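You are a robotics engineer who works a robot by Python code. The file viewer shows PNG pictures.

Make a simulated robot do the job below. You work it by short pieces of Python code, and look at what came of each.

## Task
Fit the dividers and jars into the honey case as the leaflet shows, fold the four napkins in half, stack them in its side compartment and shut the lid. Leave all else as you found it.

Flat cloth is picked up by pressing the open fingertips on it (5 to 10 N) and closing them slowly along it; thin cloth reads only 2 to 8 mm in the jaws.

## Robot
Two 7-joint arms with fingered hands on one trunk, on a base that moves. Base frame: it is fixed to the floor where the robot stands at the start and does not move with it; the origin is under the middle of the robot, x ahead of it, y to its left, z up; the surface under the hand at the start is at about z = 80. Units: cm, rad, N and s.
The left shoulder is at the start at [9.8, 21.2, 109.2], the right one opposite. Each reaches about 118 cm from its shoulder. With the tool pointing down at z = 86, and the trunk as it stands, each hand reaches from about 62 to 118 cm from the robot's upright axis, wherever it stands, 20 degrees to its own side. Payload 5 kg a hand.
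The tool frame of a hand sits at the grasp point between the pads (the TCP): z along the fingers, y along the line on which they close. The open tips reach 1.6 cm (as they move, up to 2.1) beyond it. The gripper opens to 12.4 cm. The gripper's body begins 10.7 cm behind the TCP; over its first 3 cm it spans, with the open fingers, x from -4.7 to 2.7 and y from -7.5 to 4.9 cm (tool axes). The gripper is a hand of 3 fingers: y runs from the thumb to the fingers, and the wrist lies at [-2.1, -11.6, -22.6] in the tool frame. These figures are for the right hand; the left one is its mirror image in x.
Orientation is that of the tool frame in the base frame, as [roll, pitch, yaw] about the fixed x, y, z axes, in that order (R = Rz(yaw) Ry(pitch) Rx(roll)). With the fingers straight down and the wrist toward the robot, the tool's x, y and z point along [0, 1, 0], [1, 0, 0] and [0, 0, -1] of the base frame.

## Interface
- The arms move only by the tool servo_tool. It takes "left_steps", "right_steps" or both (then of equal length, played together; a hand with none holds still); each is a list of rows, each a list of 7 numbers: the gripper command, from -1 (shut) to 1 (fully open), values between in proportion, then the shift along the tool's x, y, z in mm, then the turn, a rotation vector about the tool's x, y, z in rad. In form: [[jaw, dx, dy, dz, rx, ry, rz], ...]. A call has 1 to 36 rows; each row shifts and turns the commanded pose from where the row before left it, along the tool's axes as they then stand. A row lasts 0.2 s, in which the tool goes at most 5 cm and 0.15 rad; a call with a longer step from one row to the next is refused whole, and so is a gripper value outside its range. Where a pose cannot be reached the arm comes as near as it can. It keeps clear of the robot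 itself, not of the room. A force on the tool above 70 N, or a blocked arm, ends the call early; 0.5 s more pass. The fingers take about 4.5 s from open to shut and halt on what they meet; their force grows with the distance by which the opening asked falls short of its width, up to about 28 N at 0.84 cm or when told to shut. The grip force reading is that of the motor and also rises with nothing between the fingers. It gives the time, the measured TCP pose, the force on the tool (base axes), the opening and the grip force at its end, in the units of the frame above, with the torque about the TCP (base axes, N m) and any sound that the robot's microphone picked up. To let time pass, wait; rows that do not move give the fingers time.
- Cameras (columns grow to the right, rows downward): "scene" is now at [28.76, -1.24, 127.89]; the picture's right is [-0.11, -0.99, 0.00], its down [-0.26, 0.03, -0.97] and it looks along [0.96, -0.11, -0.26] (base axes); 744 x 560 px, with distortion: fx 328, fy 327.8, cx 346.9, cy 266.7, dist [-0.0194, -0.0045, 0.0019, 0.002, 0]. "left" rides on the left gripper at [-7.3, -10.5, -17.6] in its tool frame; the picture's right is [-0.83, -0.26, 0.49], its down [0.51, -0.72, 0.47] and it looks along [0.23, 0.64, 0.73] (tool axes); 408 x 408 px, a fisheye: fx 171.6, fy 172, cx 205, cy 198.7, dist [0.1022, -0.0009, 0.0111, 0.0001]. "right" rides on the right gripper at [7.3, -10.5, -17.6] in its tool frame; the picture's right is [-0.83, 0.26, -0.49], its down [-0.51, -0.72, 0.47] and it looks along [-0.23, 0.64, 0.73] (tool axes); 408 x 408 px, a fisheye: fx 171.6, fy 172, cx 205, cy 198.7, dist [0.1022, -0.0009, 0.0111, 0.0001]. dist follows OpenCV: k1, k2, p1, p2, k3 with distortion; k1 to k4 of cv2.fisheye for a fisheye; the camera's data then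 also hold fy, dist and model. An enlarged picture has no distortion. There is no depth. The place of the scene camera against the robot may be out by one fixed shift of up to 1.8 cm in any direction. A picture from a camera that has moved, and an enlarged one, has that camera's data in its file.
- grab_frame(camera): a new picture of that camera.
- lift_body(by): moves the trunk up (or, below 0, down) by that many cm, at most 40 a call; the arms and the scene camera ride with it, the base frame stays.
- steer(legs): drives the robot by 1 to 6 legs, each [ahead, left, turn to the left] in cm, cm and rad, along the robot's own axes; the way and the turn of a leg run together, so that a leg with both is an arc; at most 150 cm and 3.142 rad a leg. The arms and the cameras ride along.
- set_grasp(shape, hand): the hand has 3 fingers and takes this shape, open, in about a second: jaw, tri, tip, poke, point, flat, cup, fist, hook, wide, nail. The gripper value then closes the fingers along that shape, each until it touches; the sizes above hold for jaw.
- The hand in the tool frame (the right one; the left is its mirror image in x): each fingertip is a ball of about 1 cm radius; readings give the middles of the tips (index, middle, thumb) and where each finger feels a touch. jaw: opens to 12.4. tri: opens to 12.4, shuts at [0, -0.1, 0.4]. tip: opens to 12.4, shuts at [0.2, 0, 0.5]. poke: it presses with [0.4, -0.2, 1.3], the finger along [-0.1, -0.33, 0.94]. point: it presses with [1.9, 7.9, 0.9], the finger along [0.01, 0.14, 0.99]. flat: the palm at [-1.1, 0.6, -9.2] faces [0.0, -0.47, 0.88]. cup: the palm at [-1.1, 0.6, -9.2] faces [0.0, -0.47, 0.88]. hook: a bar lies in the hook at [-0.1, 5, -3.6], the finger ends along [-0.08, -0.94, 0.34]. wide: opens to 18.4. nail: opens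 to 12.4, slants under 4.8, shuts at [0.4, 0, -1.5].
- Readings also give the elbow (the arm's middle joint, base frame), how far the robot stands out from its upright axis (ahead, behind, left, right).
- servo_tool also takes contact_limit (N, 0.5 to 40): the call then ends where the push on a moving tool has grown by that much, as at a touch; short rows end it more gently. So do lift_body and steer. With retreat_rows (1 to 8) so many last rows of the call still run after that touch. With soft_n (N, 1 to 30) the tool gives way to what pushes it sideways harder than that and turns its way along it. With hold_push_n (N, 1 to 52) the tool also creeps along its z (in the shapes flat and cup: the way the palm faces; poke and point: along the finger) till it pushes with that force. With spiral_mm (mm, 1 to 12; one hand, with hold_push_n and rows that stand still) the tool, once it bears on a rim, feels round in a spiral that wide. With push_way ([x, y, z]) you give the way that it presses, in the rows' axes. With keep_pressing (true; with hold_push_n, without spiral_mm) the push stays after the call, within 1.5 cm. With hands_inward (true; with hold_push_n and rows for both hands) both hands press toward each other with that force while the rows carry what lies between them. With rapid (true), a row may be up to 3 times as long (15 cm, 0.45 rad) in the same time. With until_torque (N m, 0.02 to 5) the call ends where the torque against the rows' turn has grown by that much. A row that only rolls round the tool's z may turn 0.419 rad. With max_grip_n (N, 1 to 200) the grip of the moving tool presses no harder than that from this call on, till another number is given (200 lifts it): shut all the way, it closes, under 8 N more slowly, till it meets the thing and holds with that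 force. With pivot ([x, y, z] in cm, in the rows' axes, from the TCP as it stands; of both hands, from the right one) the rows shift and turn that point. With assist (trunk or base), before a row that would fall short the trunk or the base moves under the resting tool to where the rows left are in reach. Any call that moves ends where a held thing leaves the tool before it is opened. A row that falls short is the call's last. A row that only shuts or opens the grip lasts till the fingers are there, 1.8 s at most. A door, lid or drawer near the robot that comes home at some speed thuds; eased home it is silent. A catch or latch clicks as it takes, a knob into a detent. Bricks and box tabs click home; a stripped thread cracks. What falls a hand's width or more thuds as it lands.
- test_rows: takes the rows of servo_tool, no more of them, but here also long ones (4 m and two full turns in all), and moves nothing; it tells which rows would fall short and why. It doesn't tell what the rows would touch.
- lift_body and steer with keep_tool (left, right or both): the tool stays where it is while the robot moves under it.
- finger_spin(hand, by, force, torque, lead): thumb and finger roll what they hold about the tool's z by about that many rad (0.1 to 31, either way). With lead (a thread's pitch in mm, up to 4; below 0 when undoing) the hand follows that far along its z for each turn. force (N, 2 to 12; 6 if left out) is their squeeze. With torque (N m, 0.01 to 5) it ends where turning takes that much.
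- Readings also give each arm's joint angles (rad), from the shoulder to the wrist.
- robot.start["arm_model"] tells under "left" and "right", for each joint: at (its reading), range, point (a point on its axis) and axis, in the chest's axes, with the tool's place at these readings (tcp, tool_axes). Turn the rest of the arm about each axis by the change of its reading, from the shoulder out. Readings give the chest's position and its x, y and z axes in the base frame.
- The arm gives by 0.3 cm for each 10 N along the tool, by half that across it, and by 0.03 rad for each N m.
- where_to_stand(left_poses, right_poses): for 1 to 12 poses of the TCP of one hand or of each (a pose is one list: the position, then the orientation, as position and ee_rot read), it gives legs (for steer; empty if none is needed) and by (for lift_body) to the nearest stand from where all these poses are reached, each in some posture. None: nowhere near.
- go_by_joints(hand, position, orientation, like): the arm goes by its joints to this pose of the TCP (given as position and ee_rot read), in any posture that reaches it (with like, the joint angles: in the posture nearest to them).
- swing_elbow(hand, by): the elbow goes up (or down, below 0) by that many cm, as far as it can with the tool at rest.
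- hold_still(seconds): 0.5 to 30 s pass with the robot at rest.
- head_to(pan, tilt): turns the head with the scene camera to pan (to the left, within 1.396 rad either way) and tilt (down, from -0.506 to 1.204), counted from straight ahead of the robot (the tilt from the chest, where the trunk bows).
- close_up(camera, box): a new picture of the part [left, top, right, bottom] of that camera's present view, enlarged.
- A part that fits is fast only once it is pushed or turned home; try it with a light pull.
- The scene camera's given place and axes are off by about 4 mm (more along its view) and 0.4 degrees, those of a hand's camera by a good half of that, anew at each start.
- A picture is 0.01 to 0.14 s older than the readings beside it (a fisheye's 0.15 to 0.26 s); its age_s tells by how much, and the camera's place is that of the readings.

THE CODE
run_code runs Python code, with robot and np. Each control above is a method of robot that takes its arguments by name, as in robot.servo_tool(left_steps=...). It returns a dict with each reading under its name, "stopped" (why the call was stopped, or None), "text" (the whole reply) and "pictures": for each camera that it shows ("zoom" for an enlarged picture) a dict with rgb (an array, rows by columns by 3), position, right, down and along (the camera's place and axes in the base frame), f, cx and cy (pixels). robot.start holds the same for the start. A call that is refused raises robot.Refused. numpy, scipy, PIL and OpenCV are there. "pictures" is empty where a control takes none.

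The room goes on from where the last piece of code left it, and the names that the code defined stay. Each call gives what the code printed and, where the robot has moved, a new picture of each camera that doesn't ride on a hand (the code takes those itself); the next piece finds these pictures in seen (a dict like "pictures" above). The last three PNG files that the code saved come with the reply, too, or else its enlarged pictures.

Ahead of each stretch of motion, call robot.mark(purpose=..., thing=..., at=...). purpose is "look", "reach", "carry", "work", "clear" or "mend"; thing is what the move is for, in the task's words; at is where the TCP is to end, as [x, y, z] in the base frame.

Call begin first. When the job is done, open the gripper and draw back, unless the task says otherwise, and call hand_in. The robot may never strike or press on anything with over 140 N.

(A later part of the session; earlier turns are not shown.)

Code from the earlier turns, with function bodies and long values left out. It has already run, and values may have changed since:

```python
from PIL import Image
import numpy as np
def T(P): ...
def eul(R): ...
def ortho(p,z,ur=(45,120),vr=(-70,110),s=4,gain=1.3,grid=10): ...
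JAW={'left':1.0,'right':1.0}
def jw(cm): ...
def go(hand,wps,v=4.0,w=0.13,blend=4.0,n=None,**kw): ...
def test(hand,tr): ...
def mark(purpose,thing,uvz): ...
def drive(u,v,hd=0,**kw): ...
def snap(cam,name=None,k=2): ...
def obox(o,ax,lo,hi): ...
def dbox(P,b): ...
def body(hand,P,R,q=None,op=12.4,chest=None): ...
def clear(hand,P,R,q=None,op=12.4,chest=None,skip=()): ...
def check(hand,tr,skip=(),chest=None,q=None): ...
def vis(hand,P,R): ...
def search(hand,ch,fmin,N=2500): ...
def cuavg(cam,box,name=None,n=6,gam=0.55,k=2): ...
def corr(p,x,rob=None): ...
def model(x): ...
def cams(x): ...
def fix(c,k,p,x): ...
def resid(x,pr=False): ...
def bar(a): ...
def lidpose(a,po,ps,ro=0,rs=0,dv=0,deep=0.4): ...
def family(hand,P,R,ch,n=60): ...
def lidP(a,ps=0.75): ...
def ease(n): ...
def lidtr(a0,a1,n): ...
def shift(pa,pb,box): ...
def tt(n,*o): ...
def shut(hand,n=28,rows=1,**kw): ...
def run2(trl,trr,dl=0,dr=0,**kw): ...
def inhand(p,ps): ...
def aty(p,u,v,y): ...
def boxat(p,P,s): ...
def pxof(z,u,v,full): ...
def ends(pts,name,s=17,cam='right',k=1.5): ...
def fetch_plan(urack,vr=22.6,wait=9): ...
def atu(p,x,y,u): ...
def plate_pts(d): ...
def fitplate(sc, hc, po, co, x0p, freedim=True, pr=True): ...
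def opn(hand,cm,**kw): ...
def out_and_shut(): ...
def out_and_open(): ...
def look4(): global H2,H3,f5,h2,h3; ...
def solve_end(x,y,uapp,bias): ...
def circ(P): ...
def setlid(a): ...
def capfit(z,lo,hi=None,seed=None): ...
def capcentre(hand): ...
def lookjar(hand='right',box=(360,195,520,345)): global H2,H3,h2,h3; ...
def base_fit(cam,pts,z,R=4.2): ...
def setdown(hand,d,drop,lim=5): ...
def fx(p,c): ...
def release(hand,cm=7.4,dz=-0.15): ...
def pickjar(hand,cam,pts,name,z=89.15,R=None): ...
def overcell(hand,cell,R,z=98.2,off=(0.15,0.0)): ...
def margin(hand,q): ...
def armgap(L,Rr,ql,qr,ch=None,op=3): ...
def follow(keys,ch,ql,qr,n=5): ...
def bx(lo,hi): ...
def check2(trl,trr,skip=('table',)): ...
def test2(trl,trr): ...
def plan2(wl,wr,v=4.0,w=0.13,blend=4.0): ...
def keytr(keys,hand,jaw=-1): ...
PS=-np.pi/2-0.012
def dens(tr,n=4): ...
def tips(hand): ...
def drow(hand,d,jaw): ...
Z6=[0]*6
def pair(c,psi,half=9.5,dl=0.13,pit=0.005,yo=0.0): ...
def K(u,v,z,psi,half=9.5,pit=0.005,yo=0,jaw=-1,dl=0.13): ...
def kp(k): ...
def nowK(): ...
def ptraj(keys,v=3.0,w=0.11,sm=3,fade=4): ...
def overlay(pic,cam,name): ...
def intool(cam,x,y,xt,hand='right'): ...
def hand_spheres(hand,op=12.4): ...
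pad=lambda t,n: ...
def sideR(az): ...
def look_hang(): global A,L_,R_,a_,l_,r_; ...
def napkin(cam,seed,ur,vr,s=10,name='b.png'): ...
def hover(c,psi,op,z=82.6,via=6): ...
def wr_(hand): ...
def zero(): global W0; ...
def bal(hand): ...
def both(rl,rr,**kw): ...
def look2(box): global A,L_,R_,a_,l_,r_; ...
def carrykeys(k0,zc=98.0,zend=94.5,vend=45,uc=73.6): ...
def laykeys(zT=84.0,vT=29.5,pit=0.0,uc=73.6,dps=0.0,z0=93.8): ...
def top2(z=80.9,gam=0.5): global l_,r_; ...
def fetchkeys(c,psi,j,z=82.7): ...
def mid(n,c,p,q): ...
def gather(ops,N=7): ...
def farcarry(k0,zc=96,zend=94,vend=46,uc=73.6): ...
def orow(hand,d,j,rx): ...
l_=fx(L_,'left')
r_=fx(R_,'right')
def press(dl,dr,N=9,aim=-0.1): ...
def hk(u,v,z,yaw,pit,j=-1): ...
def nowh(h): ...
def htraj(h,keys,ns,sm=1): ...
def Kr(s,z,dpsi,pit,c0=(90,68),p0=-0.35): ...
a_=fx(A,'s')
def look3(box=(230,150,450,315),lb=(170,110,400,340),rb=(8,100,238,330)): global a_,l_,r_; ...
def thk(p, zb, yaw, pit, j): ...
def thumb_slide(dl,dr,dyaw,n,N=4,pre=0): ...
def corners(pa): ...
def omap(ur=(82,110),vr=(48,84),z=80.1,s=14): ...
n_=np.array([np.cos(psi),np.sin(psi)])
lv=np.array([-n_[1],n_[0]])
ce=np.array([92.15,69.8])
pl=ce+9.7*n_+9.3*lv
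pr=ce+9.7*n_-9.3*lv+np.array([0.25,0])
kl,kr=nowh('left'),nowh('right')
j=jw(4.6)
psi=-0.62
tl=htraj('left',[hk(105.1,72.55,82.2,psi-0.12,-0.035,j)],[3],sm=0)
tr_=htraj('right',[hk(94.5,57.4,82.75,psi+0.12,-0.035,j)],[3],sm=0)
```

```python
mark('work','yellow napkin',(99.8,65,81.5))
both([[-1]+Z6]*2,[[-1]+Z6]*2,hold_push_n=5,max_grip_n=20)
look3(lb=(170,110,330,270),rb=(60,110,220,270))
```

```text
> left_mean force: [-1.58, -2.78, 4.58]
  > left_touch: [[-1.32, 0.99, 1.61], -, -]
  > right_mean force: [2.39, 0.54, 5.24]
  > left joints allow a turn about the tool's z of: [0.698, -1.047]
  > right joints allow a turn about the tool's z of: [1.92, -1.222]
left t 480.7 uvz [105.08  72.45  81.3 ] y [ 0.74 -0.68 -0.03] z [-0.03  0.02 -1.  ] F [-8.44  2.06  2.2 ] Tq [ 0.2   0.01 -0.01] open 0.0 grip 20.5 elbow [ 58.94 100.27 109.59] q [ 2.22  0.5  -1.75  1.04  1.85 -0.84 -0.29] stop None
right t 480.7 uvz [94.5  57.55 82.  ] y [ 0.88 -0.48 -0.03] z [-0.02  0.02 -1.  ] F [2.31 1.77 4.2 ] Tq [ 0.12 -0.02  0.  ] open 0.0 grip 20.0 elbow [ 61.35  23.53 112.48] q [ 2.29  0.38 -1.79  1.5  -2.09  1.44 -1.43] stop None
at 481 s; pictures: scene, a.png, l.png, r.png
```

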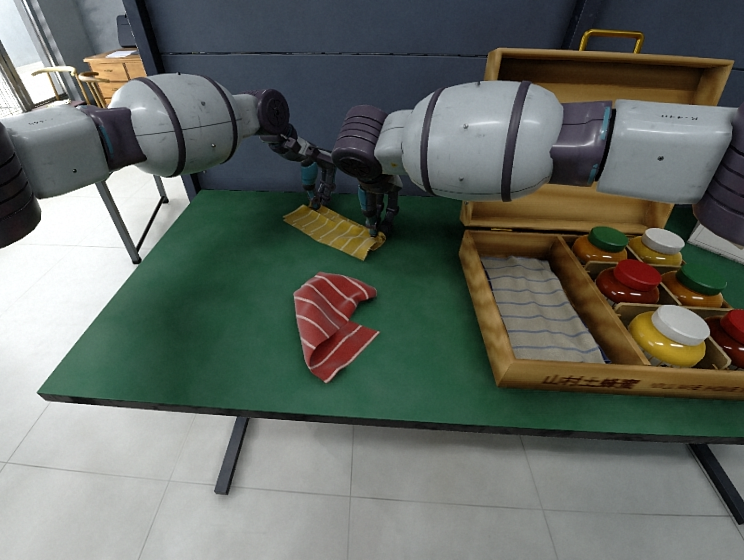

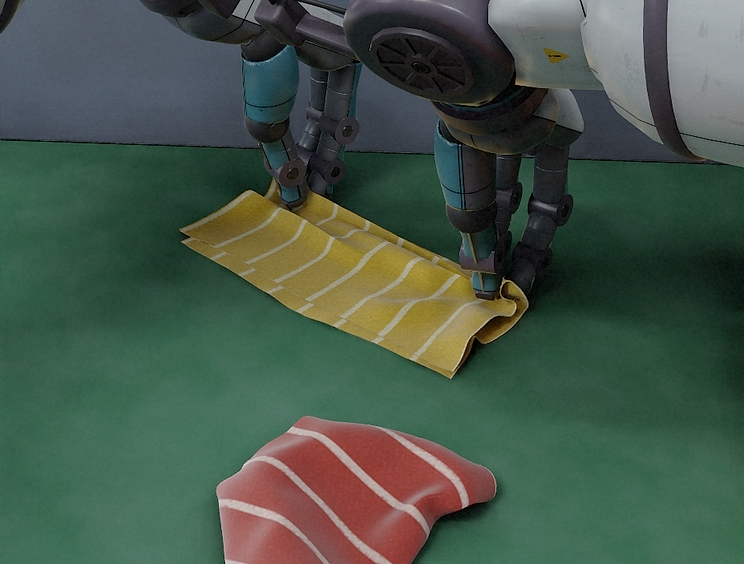

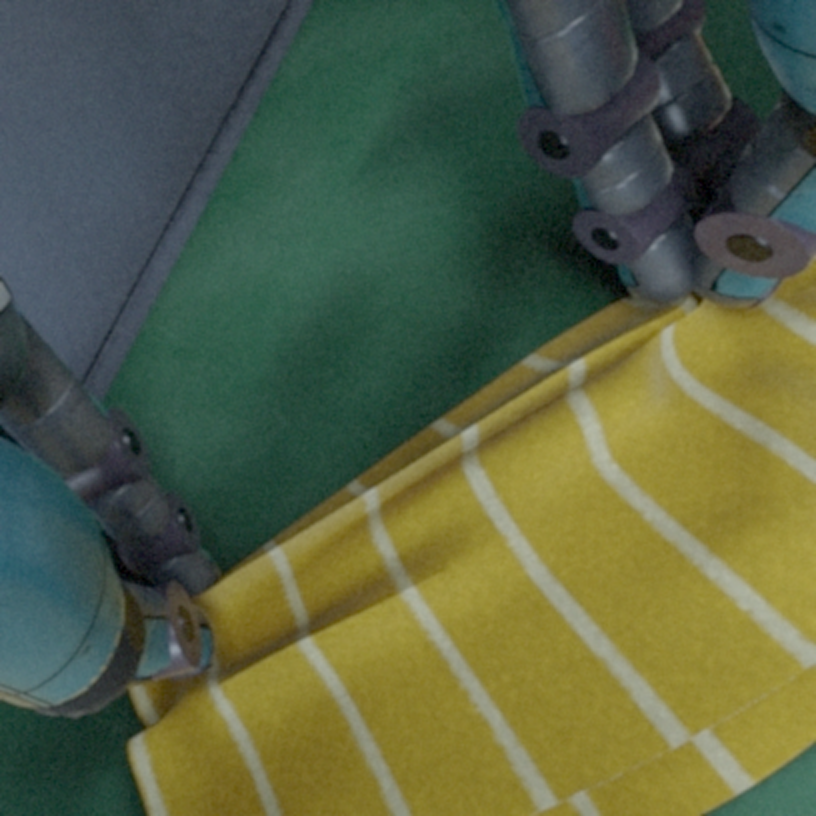

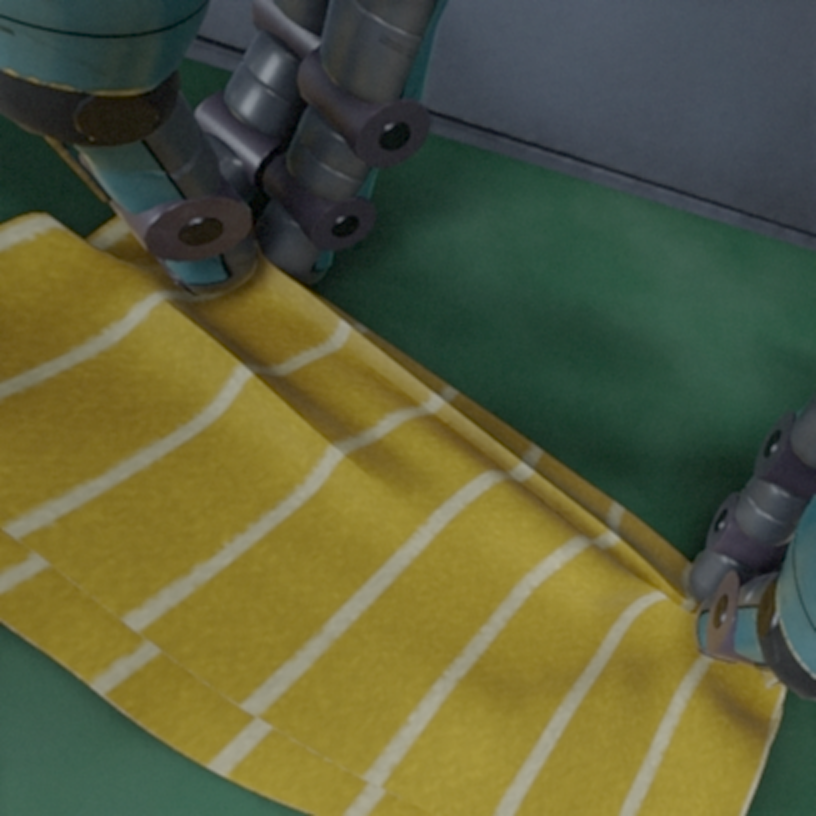

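```python
RB=np.array([0,0,0.6]); k0=nowK(); print(k0); HF=9.1
ks=[K(k0[0]-1.8*np.cos(k0[3]),k0[1]-1.8*np.sin(k0[3]),88.5,k0[3],HF,0.005,0.0)]
tl,tr_=ptraj(ks,v=1.8,w=0.08); check2(tl,tr_); mark('carry','yellow napkin',(73.4,29,85))
run2(tl,tr_,max_grip_n=22); look3(lb=(170,110,350,290),rb=(50,110,230,290))
```

```text
[99.79 65.   81.35 -0.62  9.13 -0.03 -0.   -1.    0.12]
6 rows; ik err 0.02 {'wall': 4.9} q [ 2.3   0.57 -1.74  1.14  1.85 -0.88 -0.25]
6 rows; ik err 0.02 {} q [ 2.37  0.38 -1.76  1.56 -2.06  1.52 -1.44]
arm gap 1.8
  > left joints allow a turn about the tool's z of: [0.873, -1.047]
  > right joints allow a turn about the tool's z of: [2.094, -1.222]
left t 482.5 uvz [103.6   73.54  88.24] y [ 0.74 -0.68 -0.  ] z [-0.  0. -1.] F [-0.86 -1.09 -0.1 ] Tq [ 0.14 -0.11  0.08] open 0.0 grip 21.4 elbow [ 57.25 103.24 113.19] q [ 2.31  0.57 -1.74  1.15  1.85 -0.87 -0.24] stop None
right t 482.5 uvz [93.06 58.61 88.75] y [ 0.88 -0.47  0.  ] z [-0.   -0.01 -1.  ] F [-0.2   0.24 -0.8 ] Tq [ 0.03 -0.1   0.  ] open 0.0 grip 22.0 elbow [ 60.89  23.57 116.31] q [ 2.37  0.38 -1.76  1.55 -2.06  1.52 -1.45] stop None
at 484 s; pictures: scene, a.png, l.png, r.png
```

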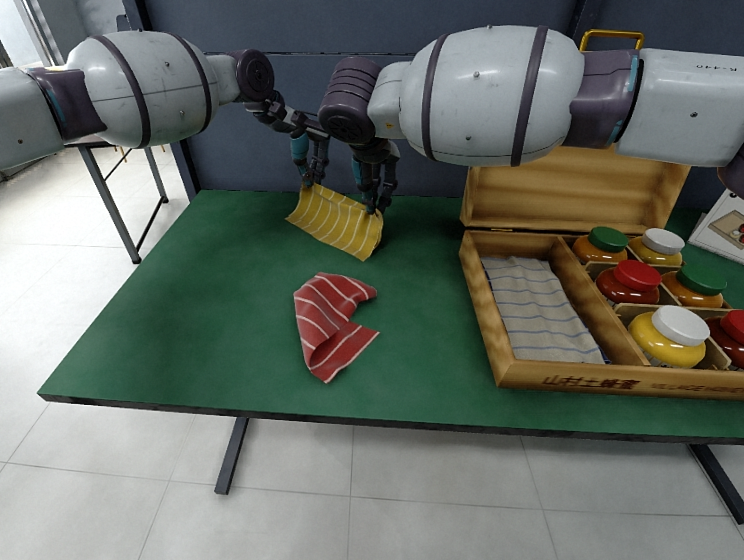

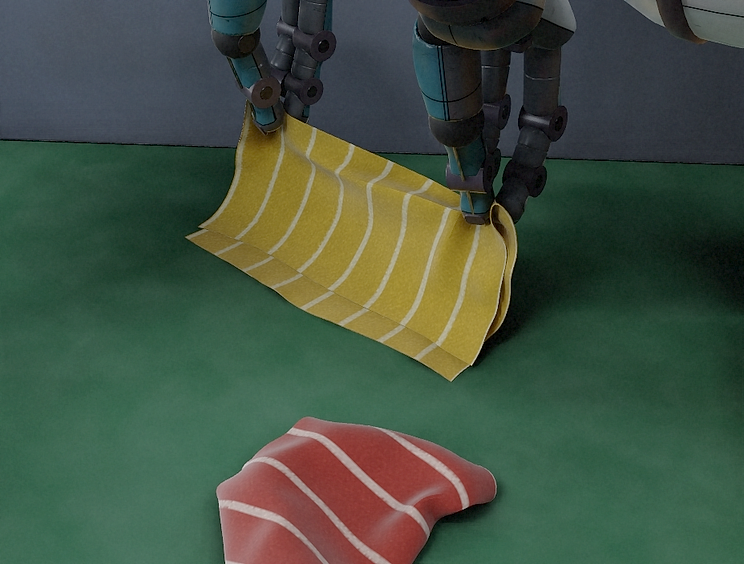

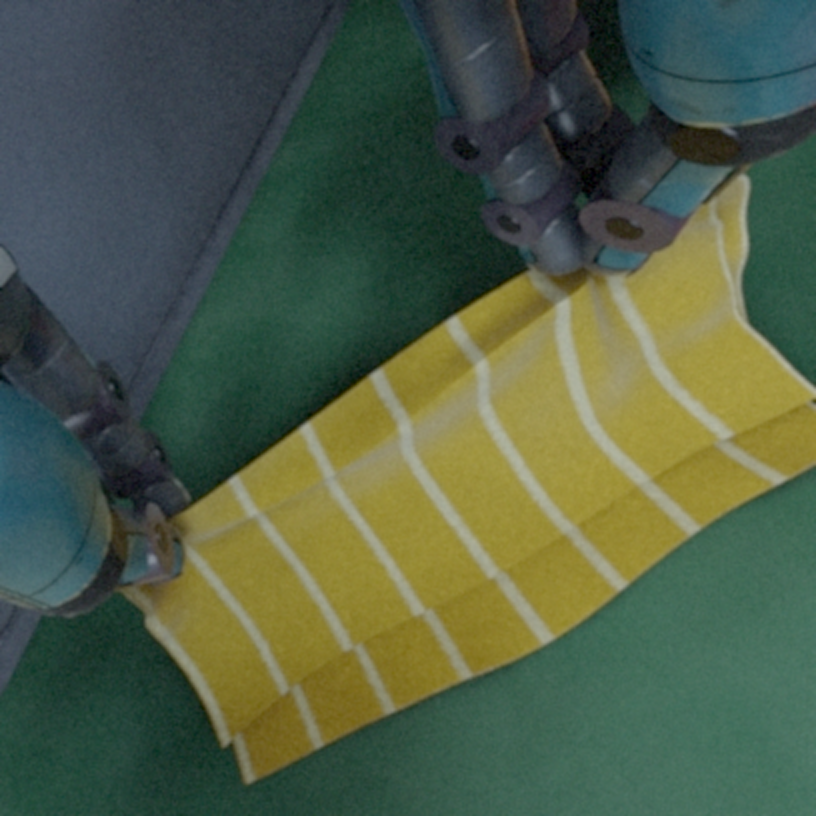

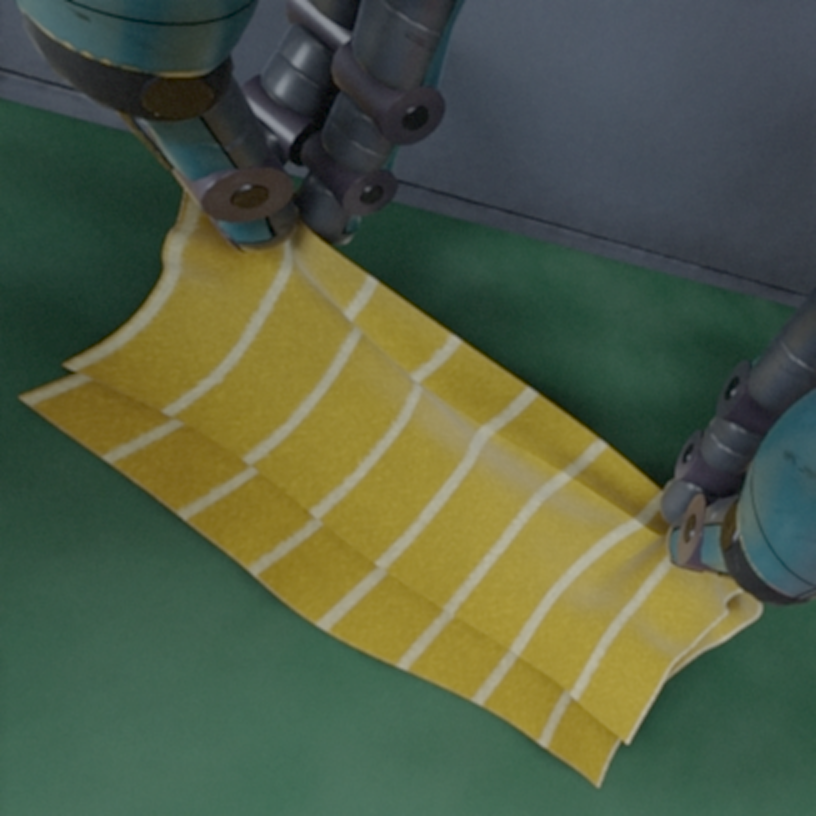

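```python
ks=[K(95,66.5,97,-0.66,HF,0.005,0.0),K(82,59,100.5,-1.15,HF,0.005,0.05),K(73.6,47,101.3,PS,HF,0.005,0.08),K(73.5,35.2,101.3,PS,HF,0.02,0.08),K(73.5,35.2,96.2,PS,HF,0.04,0.08)]
tl,tr_=ptraj(ks,v=3.0,w=0.12); print(len(tl)); check2(tl,tr_)
run2(tl,tr_,max_grip_n=20); look2((440,190,680,400))
```

```text
22
21 rows; ik err 0.01 {} q [ 2.32  0.18 -1.57  1.29  2.06 -1.04 -0.62]
21 rows; ik err 0.04 {} q [ 2.76  0.81 -1.97  2.25 -1.54  1.98 -0.47]
arm gap 1.7
  > left joints allow a turn about the tool's z of: [1.396, -0.873]
  > right joints allow a turn about the tool's z of: [3.84, -2.094]
left t 489.7 uvz [82.49 35.12 96.03] y [-0.06 -1.    0.04] z [ 0.   -0.04 -1.  ] F [-1.29 -1.37 -0.1 ] Tq [ 0.22 -0.06  0.04] open 0.0 grip 20.1 elbow [ 62.63  85.37 115.21] q [ 2.32  0.18 -1.57  1.29  2.05 -1.04 -0.61] stop None
right t 489.7 uvz [64.36 35.35 96.77] y [ 0.2  -0.98  0.04] z [ 0.   -0.04 -1.  ] F [ 0.59 -0.41 -0.2 ] Tq [ 0.06 -0.04  0.04] open 0.0 grip 19.6 elbow [ 46.58   5.62 126.8 ] q [ 2.75  0.81 -1.96  2.25 -1.55  1.99 -0.47] stop None
at 491 s; pictures: scene, a.png, l.png, r.png
```

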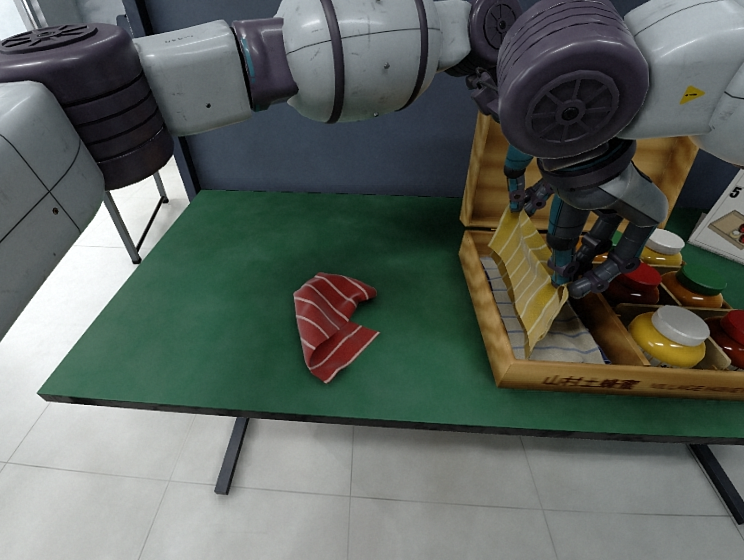

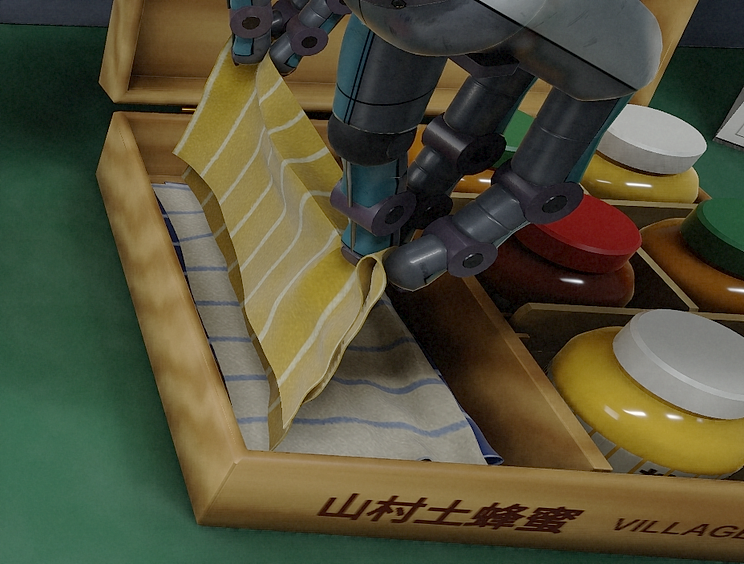

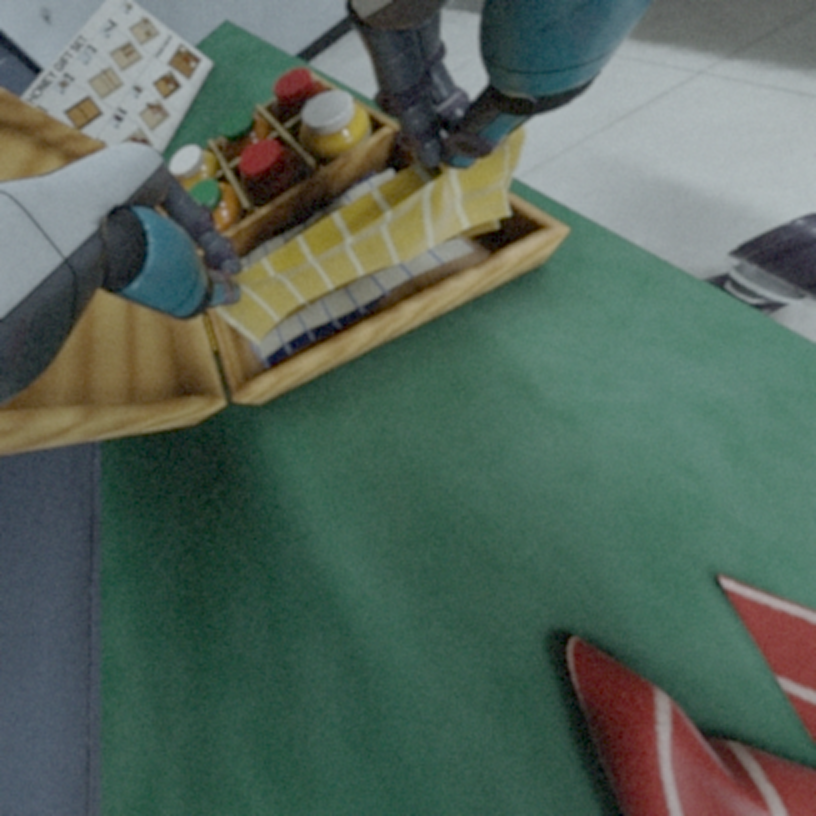

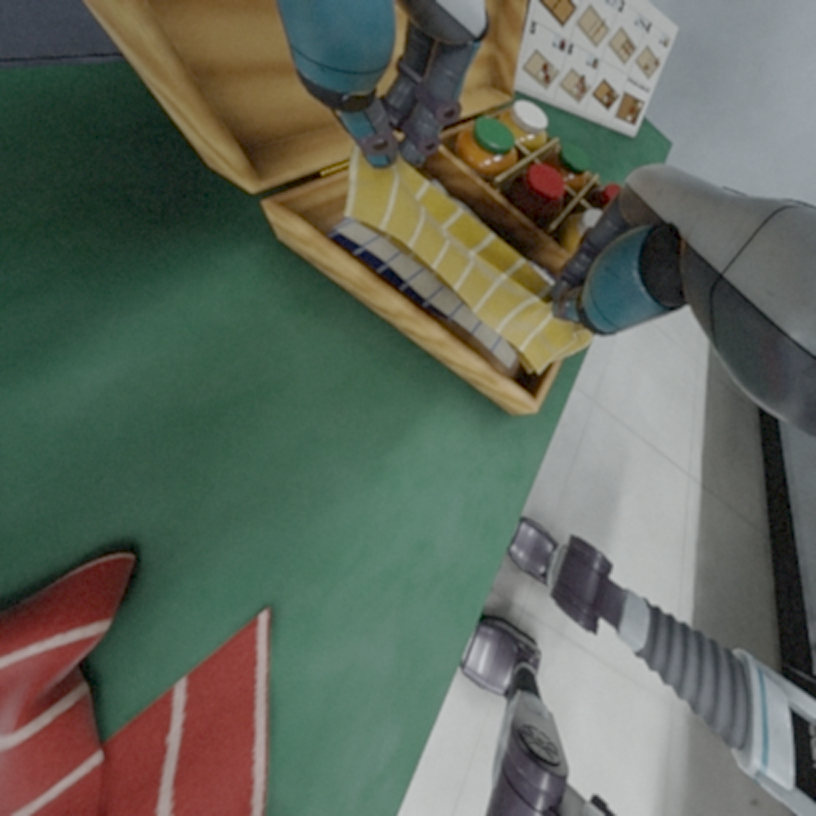

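```python
tt('A near',(a_,283,432),(l_,511,215),(r_,539,373))
tt('B near',(a_,270,451),(l_,499,226),(r_,528,373))
tt('A far',(a_,173,153),(l_,258,344),(r_,345,214));
```

```text
A near [60.3  37.61 86.09] [0.46, 0.68, 0.22]
B near [60.62 37.39 83.95] [0.45, 0.54, 0.1]
A far [85.01 36.48 85.22] [0.37, 0.6, 0.23]
at 491 s; pictures: none, as the robot has not moved
```

```python
YL,YR=nowh('left')[3],nowh('right')[3]
tl=htraj('left',[hk(83.2,35.9,94.6,YL,0.05),hk(83.2,35.9,91.8,YL,0.12),hk(83.1,32.6,90.4,YL,0.17),hk(83.0,29.6,87.8,YL,0.22),hk(83.0,28.0,85.1,YL,0.27)],[2,3,3,3,3])
tr_=htraj('right',[hk(65.2,35.3,94.7,YR,0.05),hk(65.2,35.3,91.7,YR,0.12),hk(65.15,32.4,90.4,YR,0.17),hk(65.1,29.9,88,YR,0.22),hk(65.05,28.6,85.6,YR,0.25)],[2,3,3,3,3])
check2(tl,tr_)
run2(tl,tr_,max_grip_n=20); top2(82.0)
Image.fromarray(l_['rgb']).save('l.png'); Image.fromarray(r_['rgb']).save('r.png')
```

```text
14 rows; ik err 0.02 {'lid': 2.3, 'wL': 5.0, 'wR': 2.7, 'part': 2.4, 'pRL': 3.0} q [ 2.09  0.12 -1.53  1.23  2.05 -0.82 -0.78]
14 rows; ik err 0.03 {'wL': 5.2, 'wF': 3.5, 'part': 2.9, 'pFL': 3.3, 'pML': 5.9} q [ 2.62  0.81 -2.18  2.29 -1.86  2.   -0.39]
arm gap 1.9
  > left joints allow a turn about the tool's z of: [1.222, -0.524]
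  > right joints allow a turn about the tool's z of: [3.84, -2.094]
left t 493.8 uvz [83.05 27.98 85.08] y [-0.06 -0.96  0.26] z [-0.01 -0.26 -0.96] F [-0.64 -1.11 -0.2 ] Tq [ 0.15 -0.05  0.05] open 0.0 grip 20.3 elbow [ 63.04  82.75 104.29] q [ 2.09  0.12 -1.52  1.23  2.04 -0.82 -0.77] stop None
right t 493.8 uvz [65.05 28.58 85.59] y [ 0.19 -0.95  0.25] z [ 0.05 -0.24 -0.97] F [-0.1  -0.58 -0.3 ] Tq [ 0.05 -0.02  0.06] open 0.0 grip 20.1 elbow [ 48.62   5.34 121.89] q [ 2.62  0.81 -2.18  2.29 -1.86  2.   -0.38] stop None
at 494 s; pictures: scene, a.png, l.png, r.png
```

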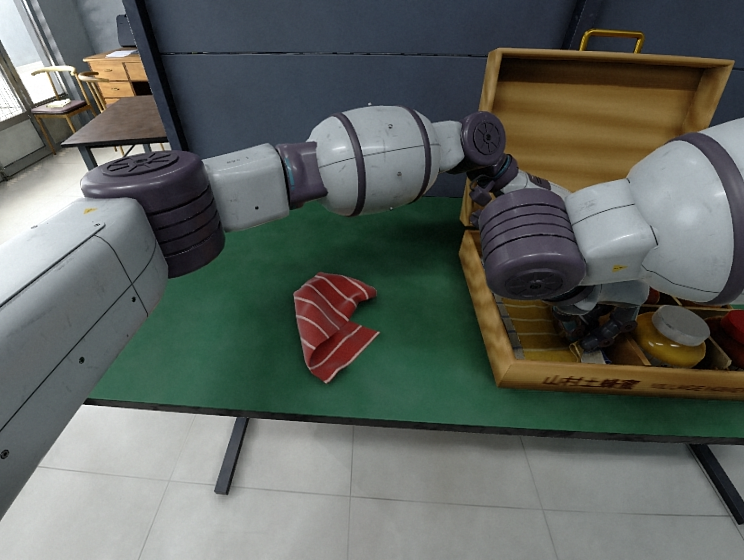

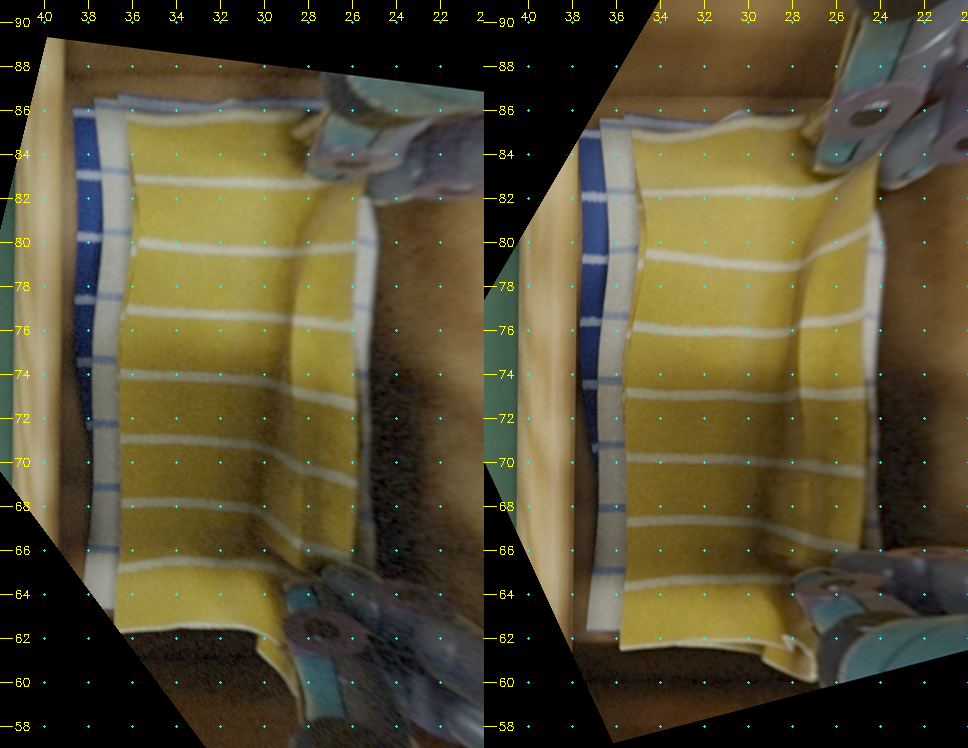

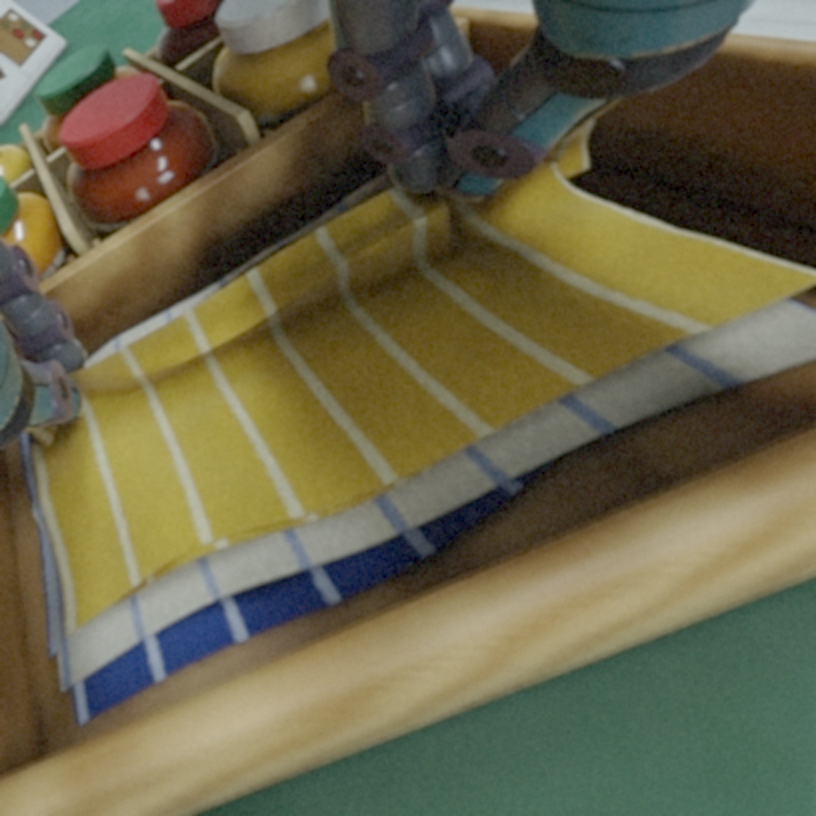

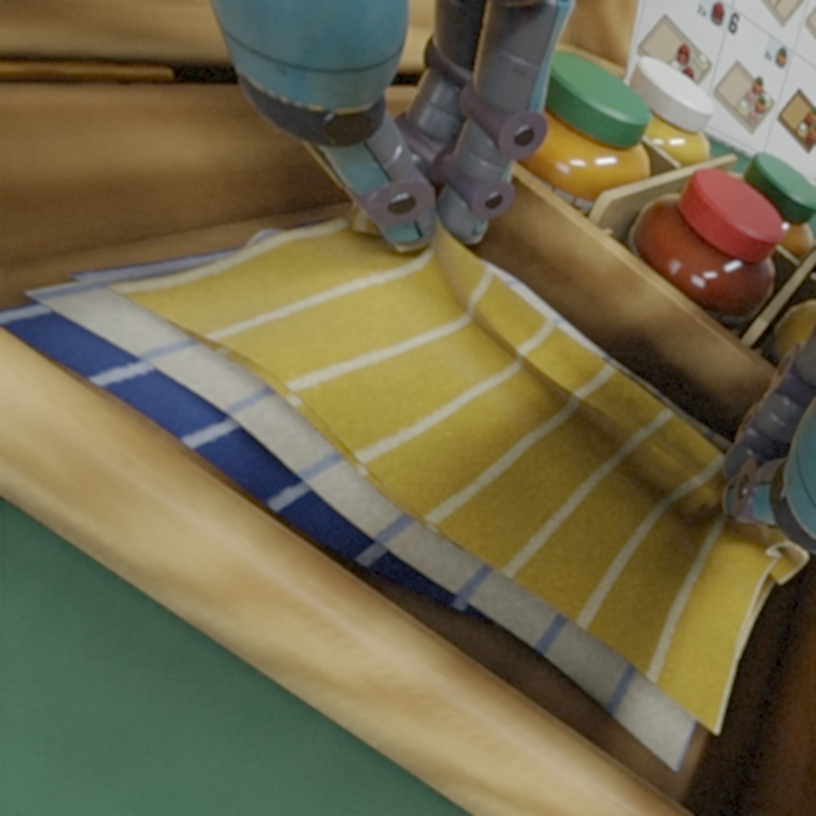

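```python
j=jw(3.4); mark('clear','yellow napkin',(74,30,90))
both([orow('left',(0,0.4,0.4),j,-0.08),[j]+Z6],[orow('right',(0,0.4,0.4),j,-0.08),[j]+Z6])
tl=htraj('left',[hk(82.8,28.8,88.2,YL,0.3,j),hk(82.6,30.5,91,YL,0.15,j)],[2,2])
tr_=htraj('right',[hk(64.9,29.4,88.7,YR,0.3,j),hk(64.6,31,91.6,YR,0.15,j)],[2,2])
check2(tl,tr_); run2(tl,tr_); top2(82.2)
Image.fromarray(l_['rgb']).save('l.png'); Image.fromarray(r_['rgb']).save('r.png')
```

```text
> left joints allow a turn about the tool's z of: [1.571, -0.524]
  > right joints allow a turn about the tool's z of: [3.84, -2.094]
left t 495.4 uvz [83.04 28.44 85.46] y [-0.06 -0.94  0.34] z [-0.02 -0.34 -0.94] F [-0.17 -0.93 -0.1 ] Tq [ 0.09 -0.02  0.01] open 3.23 grip 0.0 elbow [ 62.63  84.3  102.31] q [ 2.05  0.15 -1.48  1.26  2.07 -0.79 -0.82] stop None
right t 495.4 uvz [65.08 29.   85.94] y [ 0.18 -0.93  0.33] z [ 0.06 -0.32 -0.94] F [-0.5  -0.09 -0.5 ] Tq [-0.03 -0.06  0.06] open 3.33 grip 0.0 elbow [ 50.42   8.41 124.19] q [ 2.67  0.72 -2.26  2.28 -1.83  2.01 -0.32] stop None
4 rows; ik err 0.04 {'lid': 2.5, 'wL': 4.2, 'wR': 2.8, 'part': 2.2, 'pRL': 3.1} q [ 2.22  0.13 -1.55  1.26  2.04 -0.93 -0.66]
4 rows; ik err 0.04 {'wL': 4.2, 'wF': 3.8, 'part': 2.7, 'pFL': 3.2} q [ 2.77  0.81 -2.15  2.29 -1.69  1.95 -0.44]
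arm gap 2.5
  > left joints allow a turn about the tool's z of: [1.396, -1.396]
  > right joints allow a turn about the tool's z of: [3.84, -2.094]
left t 497.4 uvz [82.46 30.42 91.06] y [-0.06 -0.99  0.15] z [-0.01 -0.15 -0.99] F [-0.08 -0.89 -0.2 ] Tq [ 0.12 -0.01  0.  ] open 3.23 grip 0.1 elbow [ 63.19  83.36 110.49] q [ 2.22  0.14 -1.56  1.27  2.04 -0.92 -0.66] stop None
right t 497.4 uvz [64.52 30.94 91.65] y [ 0.2  -0.97  0.14] z [ 0.03 -0.14 -0.99] F [-0.26 -0.43 -0.2 ] Tq [ 0.05 -0.01  0.05] open 3.4 grip 0.1 elbow [ 46.18   5.01 126.3 ] q [ 2.76  0.82 -2.14  2.29 -1.7   1.95 -0.45] stop None
at 497 s; pictures: scene, a.png, l.png, r.png
```

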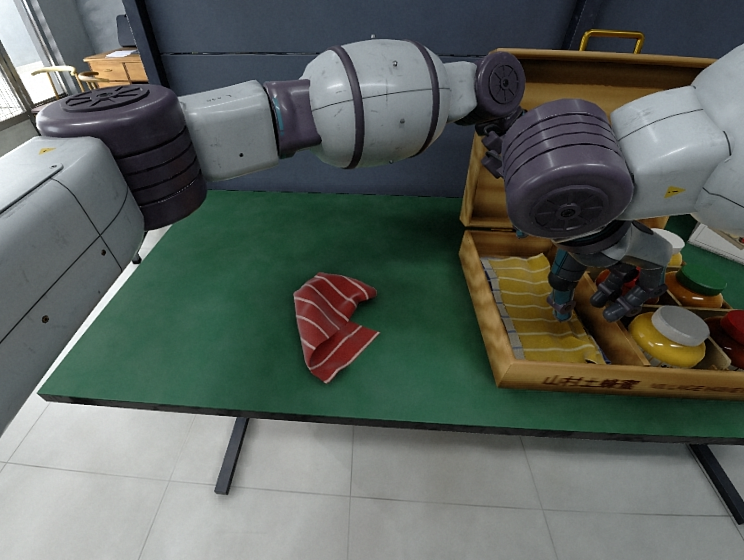

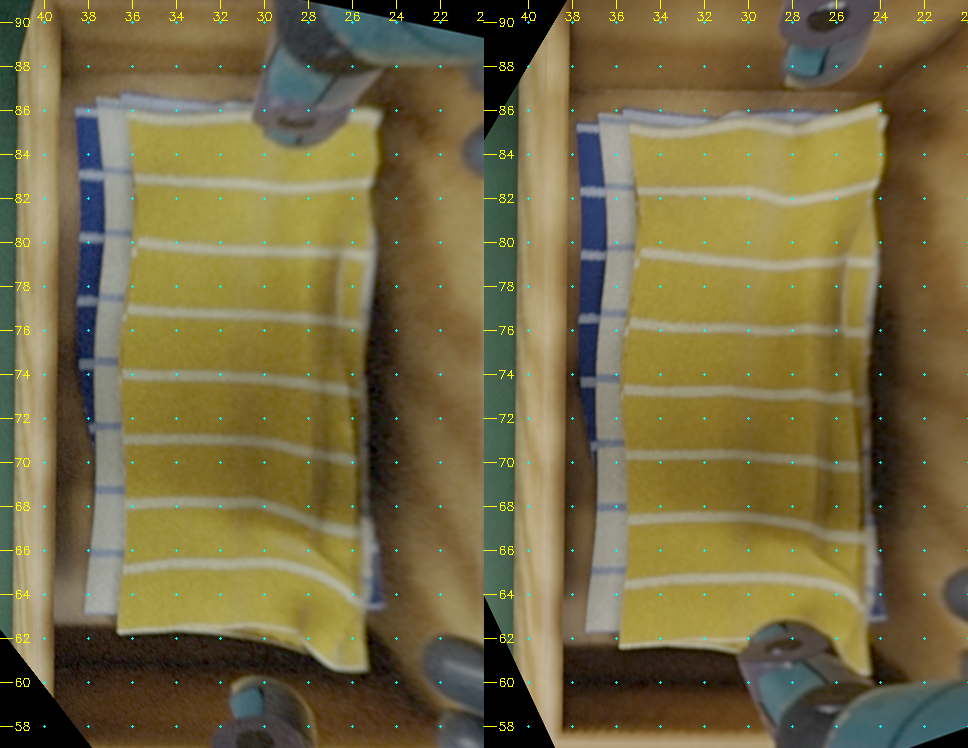

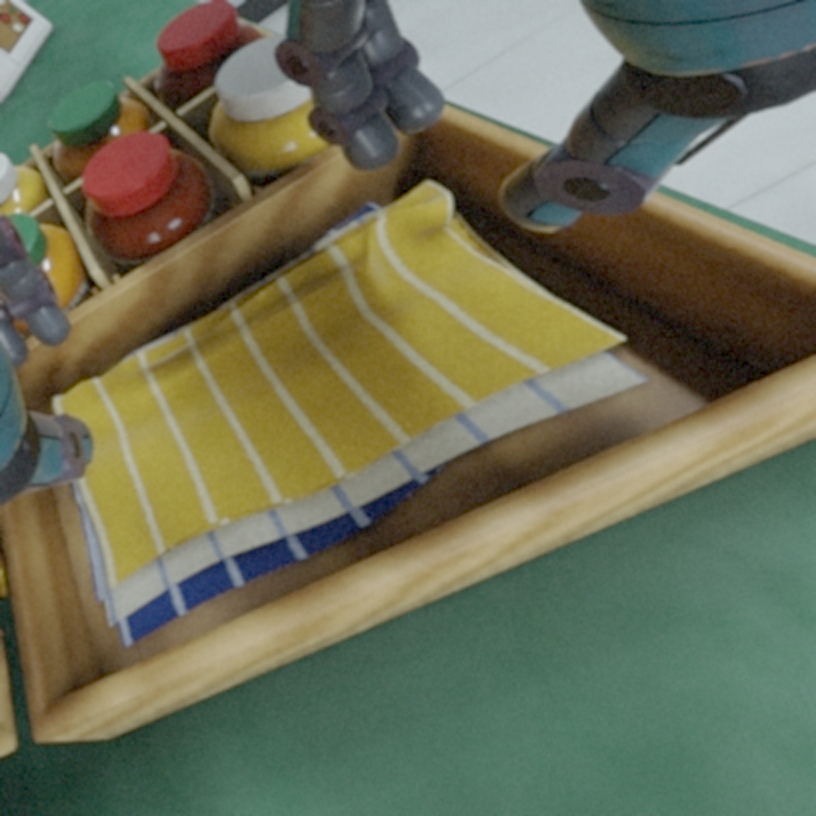

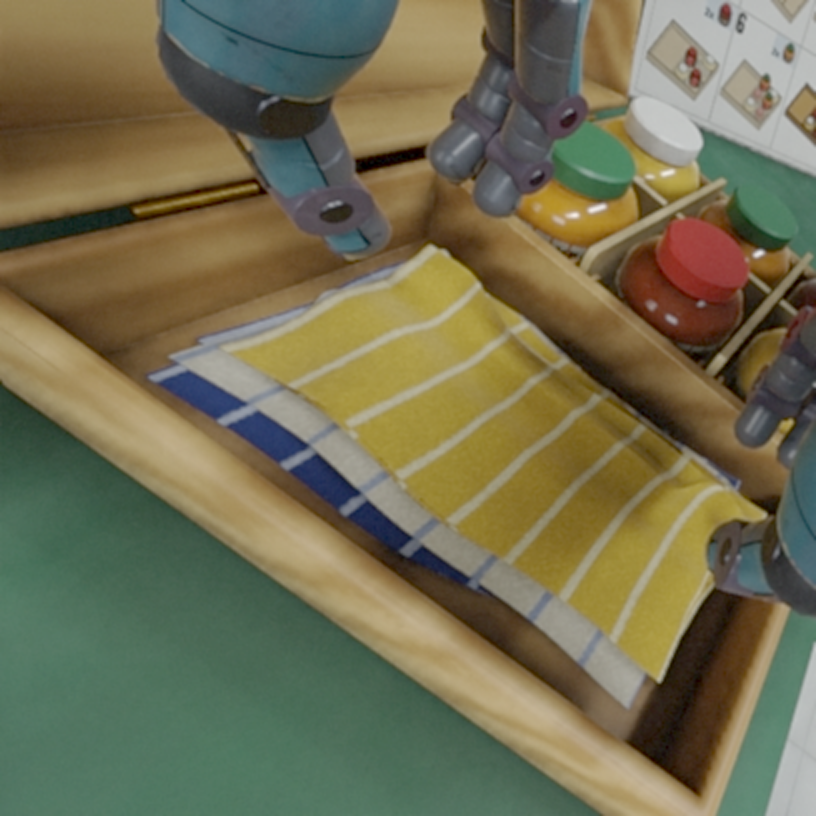

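```python
A=cuavg('scene',[270,262,400,392],'a.png',n=4,gam=0.6,k=1); a_=fx(A,'s')
Image.fromarray(ortho(a_,80.5,(52,84),(52,78),s=26,gain=1.0,grid=2)).save('o.png')
Rr=cuavg('right',[0,200,150,408],'r.png',n=3,gam=0.6,k=2)
```

```text
at 497 s; pictures: a.png, o.png, r.png
```

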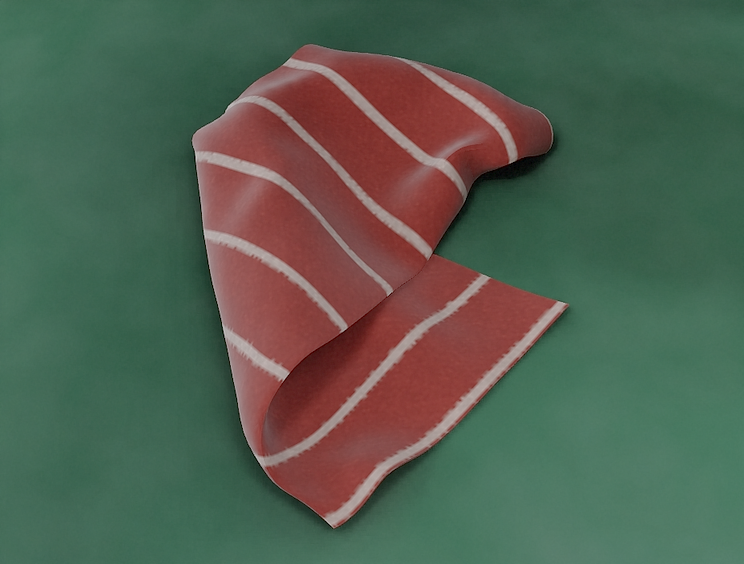

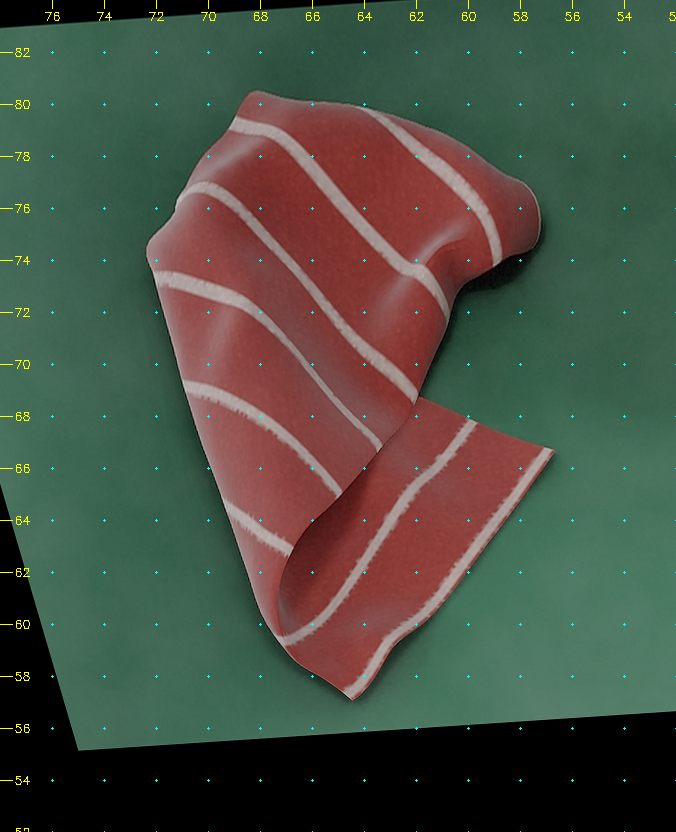

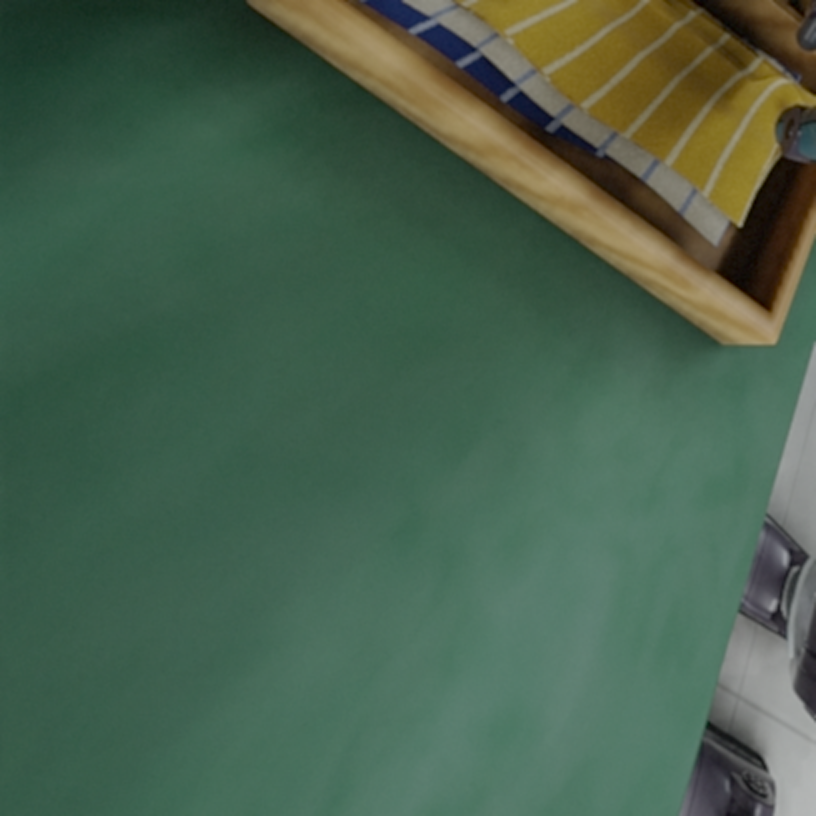

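```python
Z1=cuavg('scene',[310,345,350,388],'z1.png',n=4,gam=0.55,k=1); Z2=cuavg('scene',[345,275,385,310],'z2.png',n=4,gam=0.5,k=1); Z3=cuavg('scene',[345,315,385,350],'z3.png',n=4,gam=0.5,k=1)
```

```text
at 497 s; pictures: z1.png, z2.png, z3.png
```

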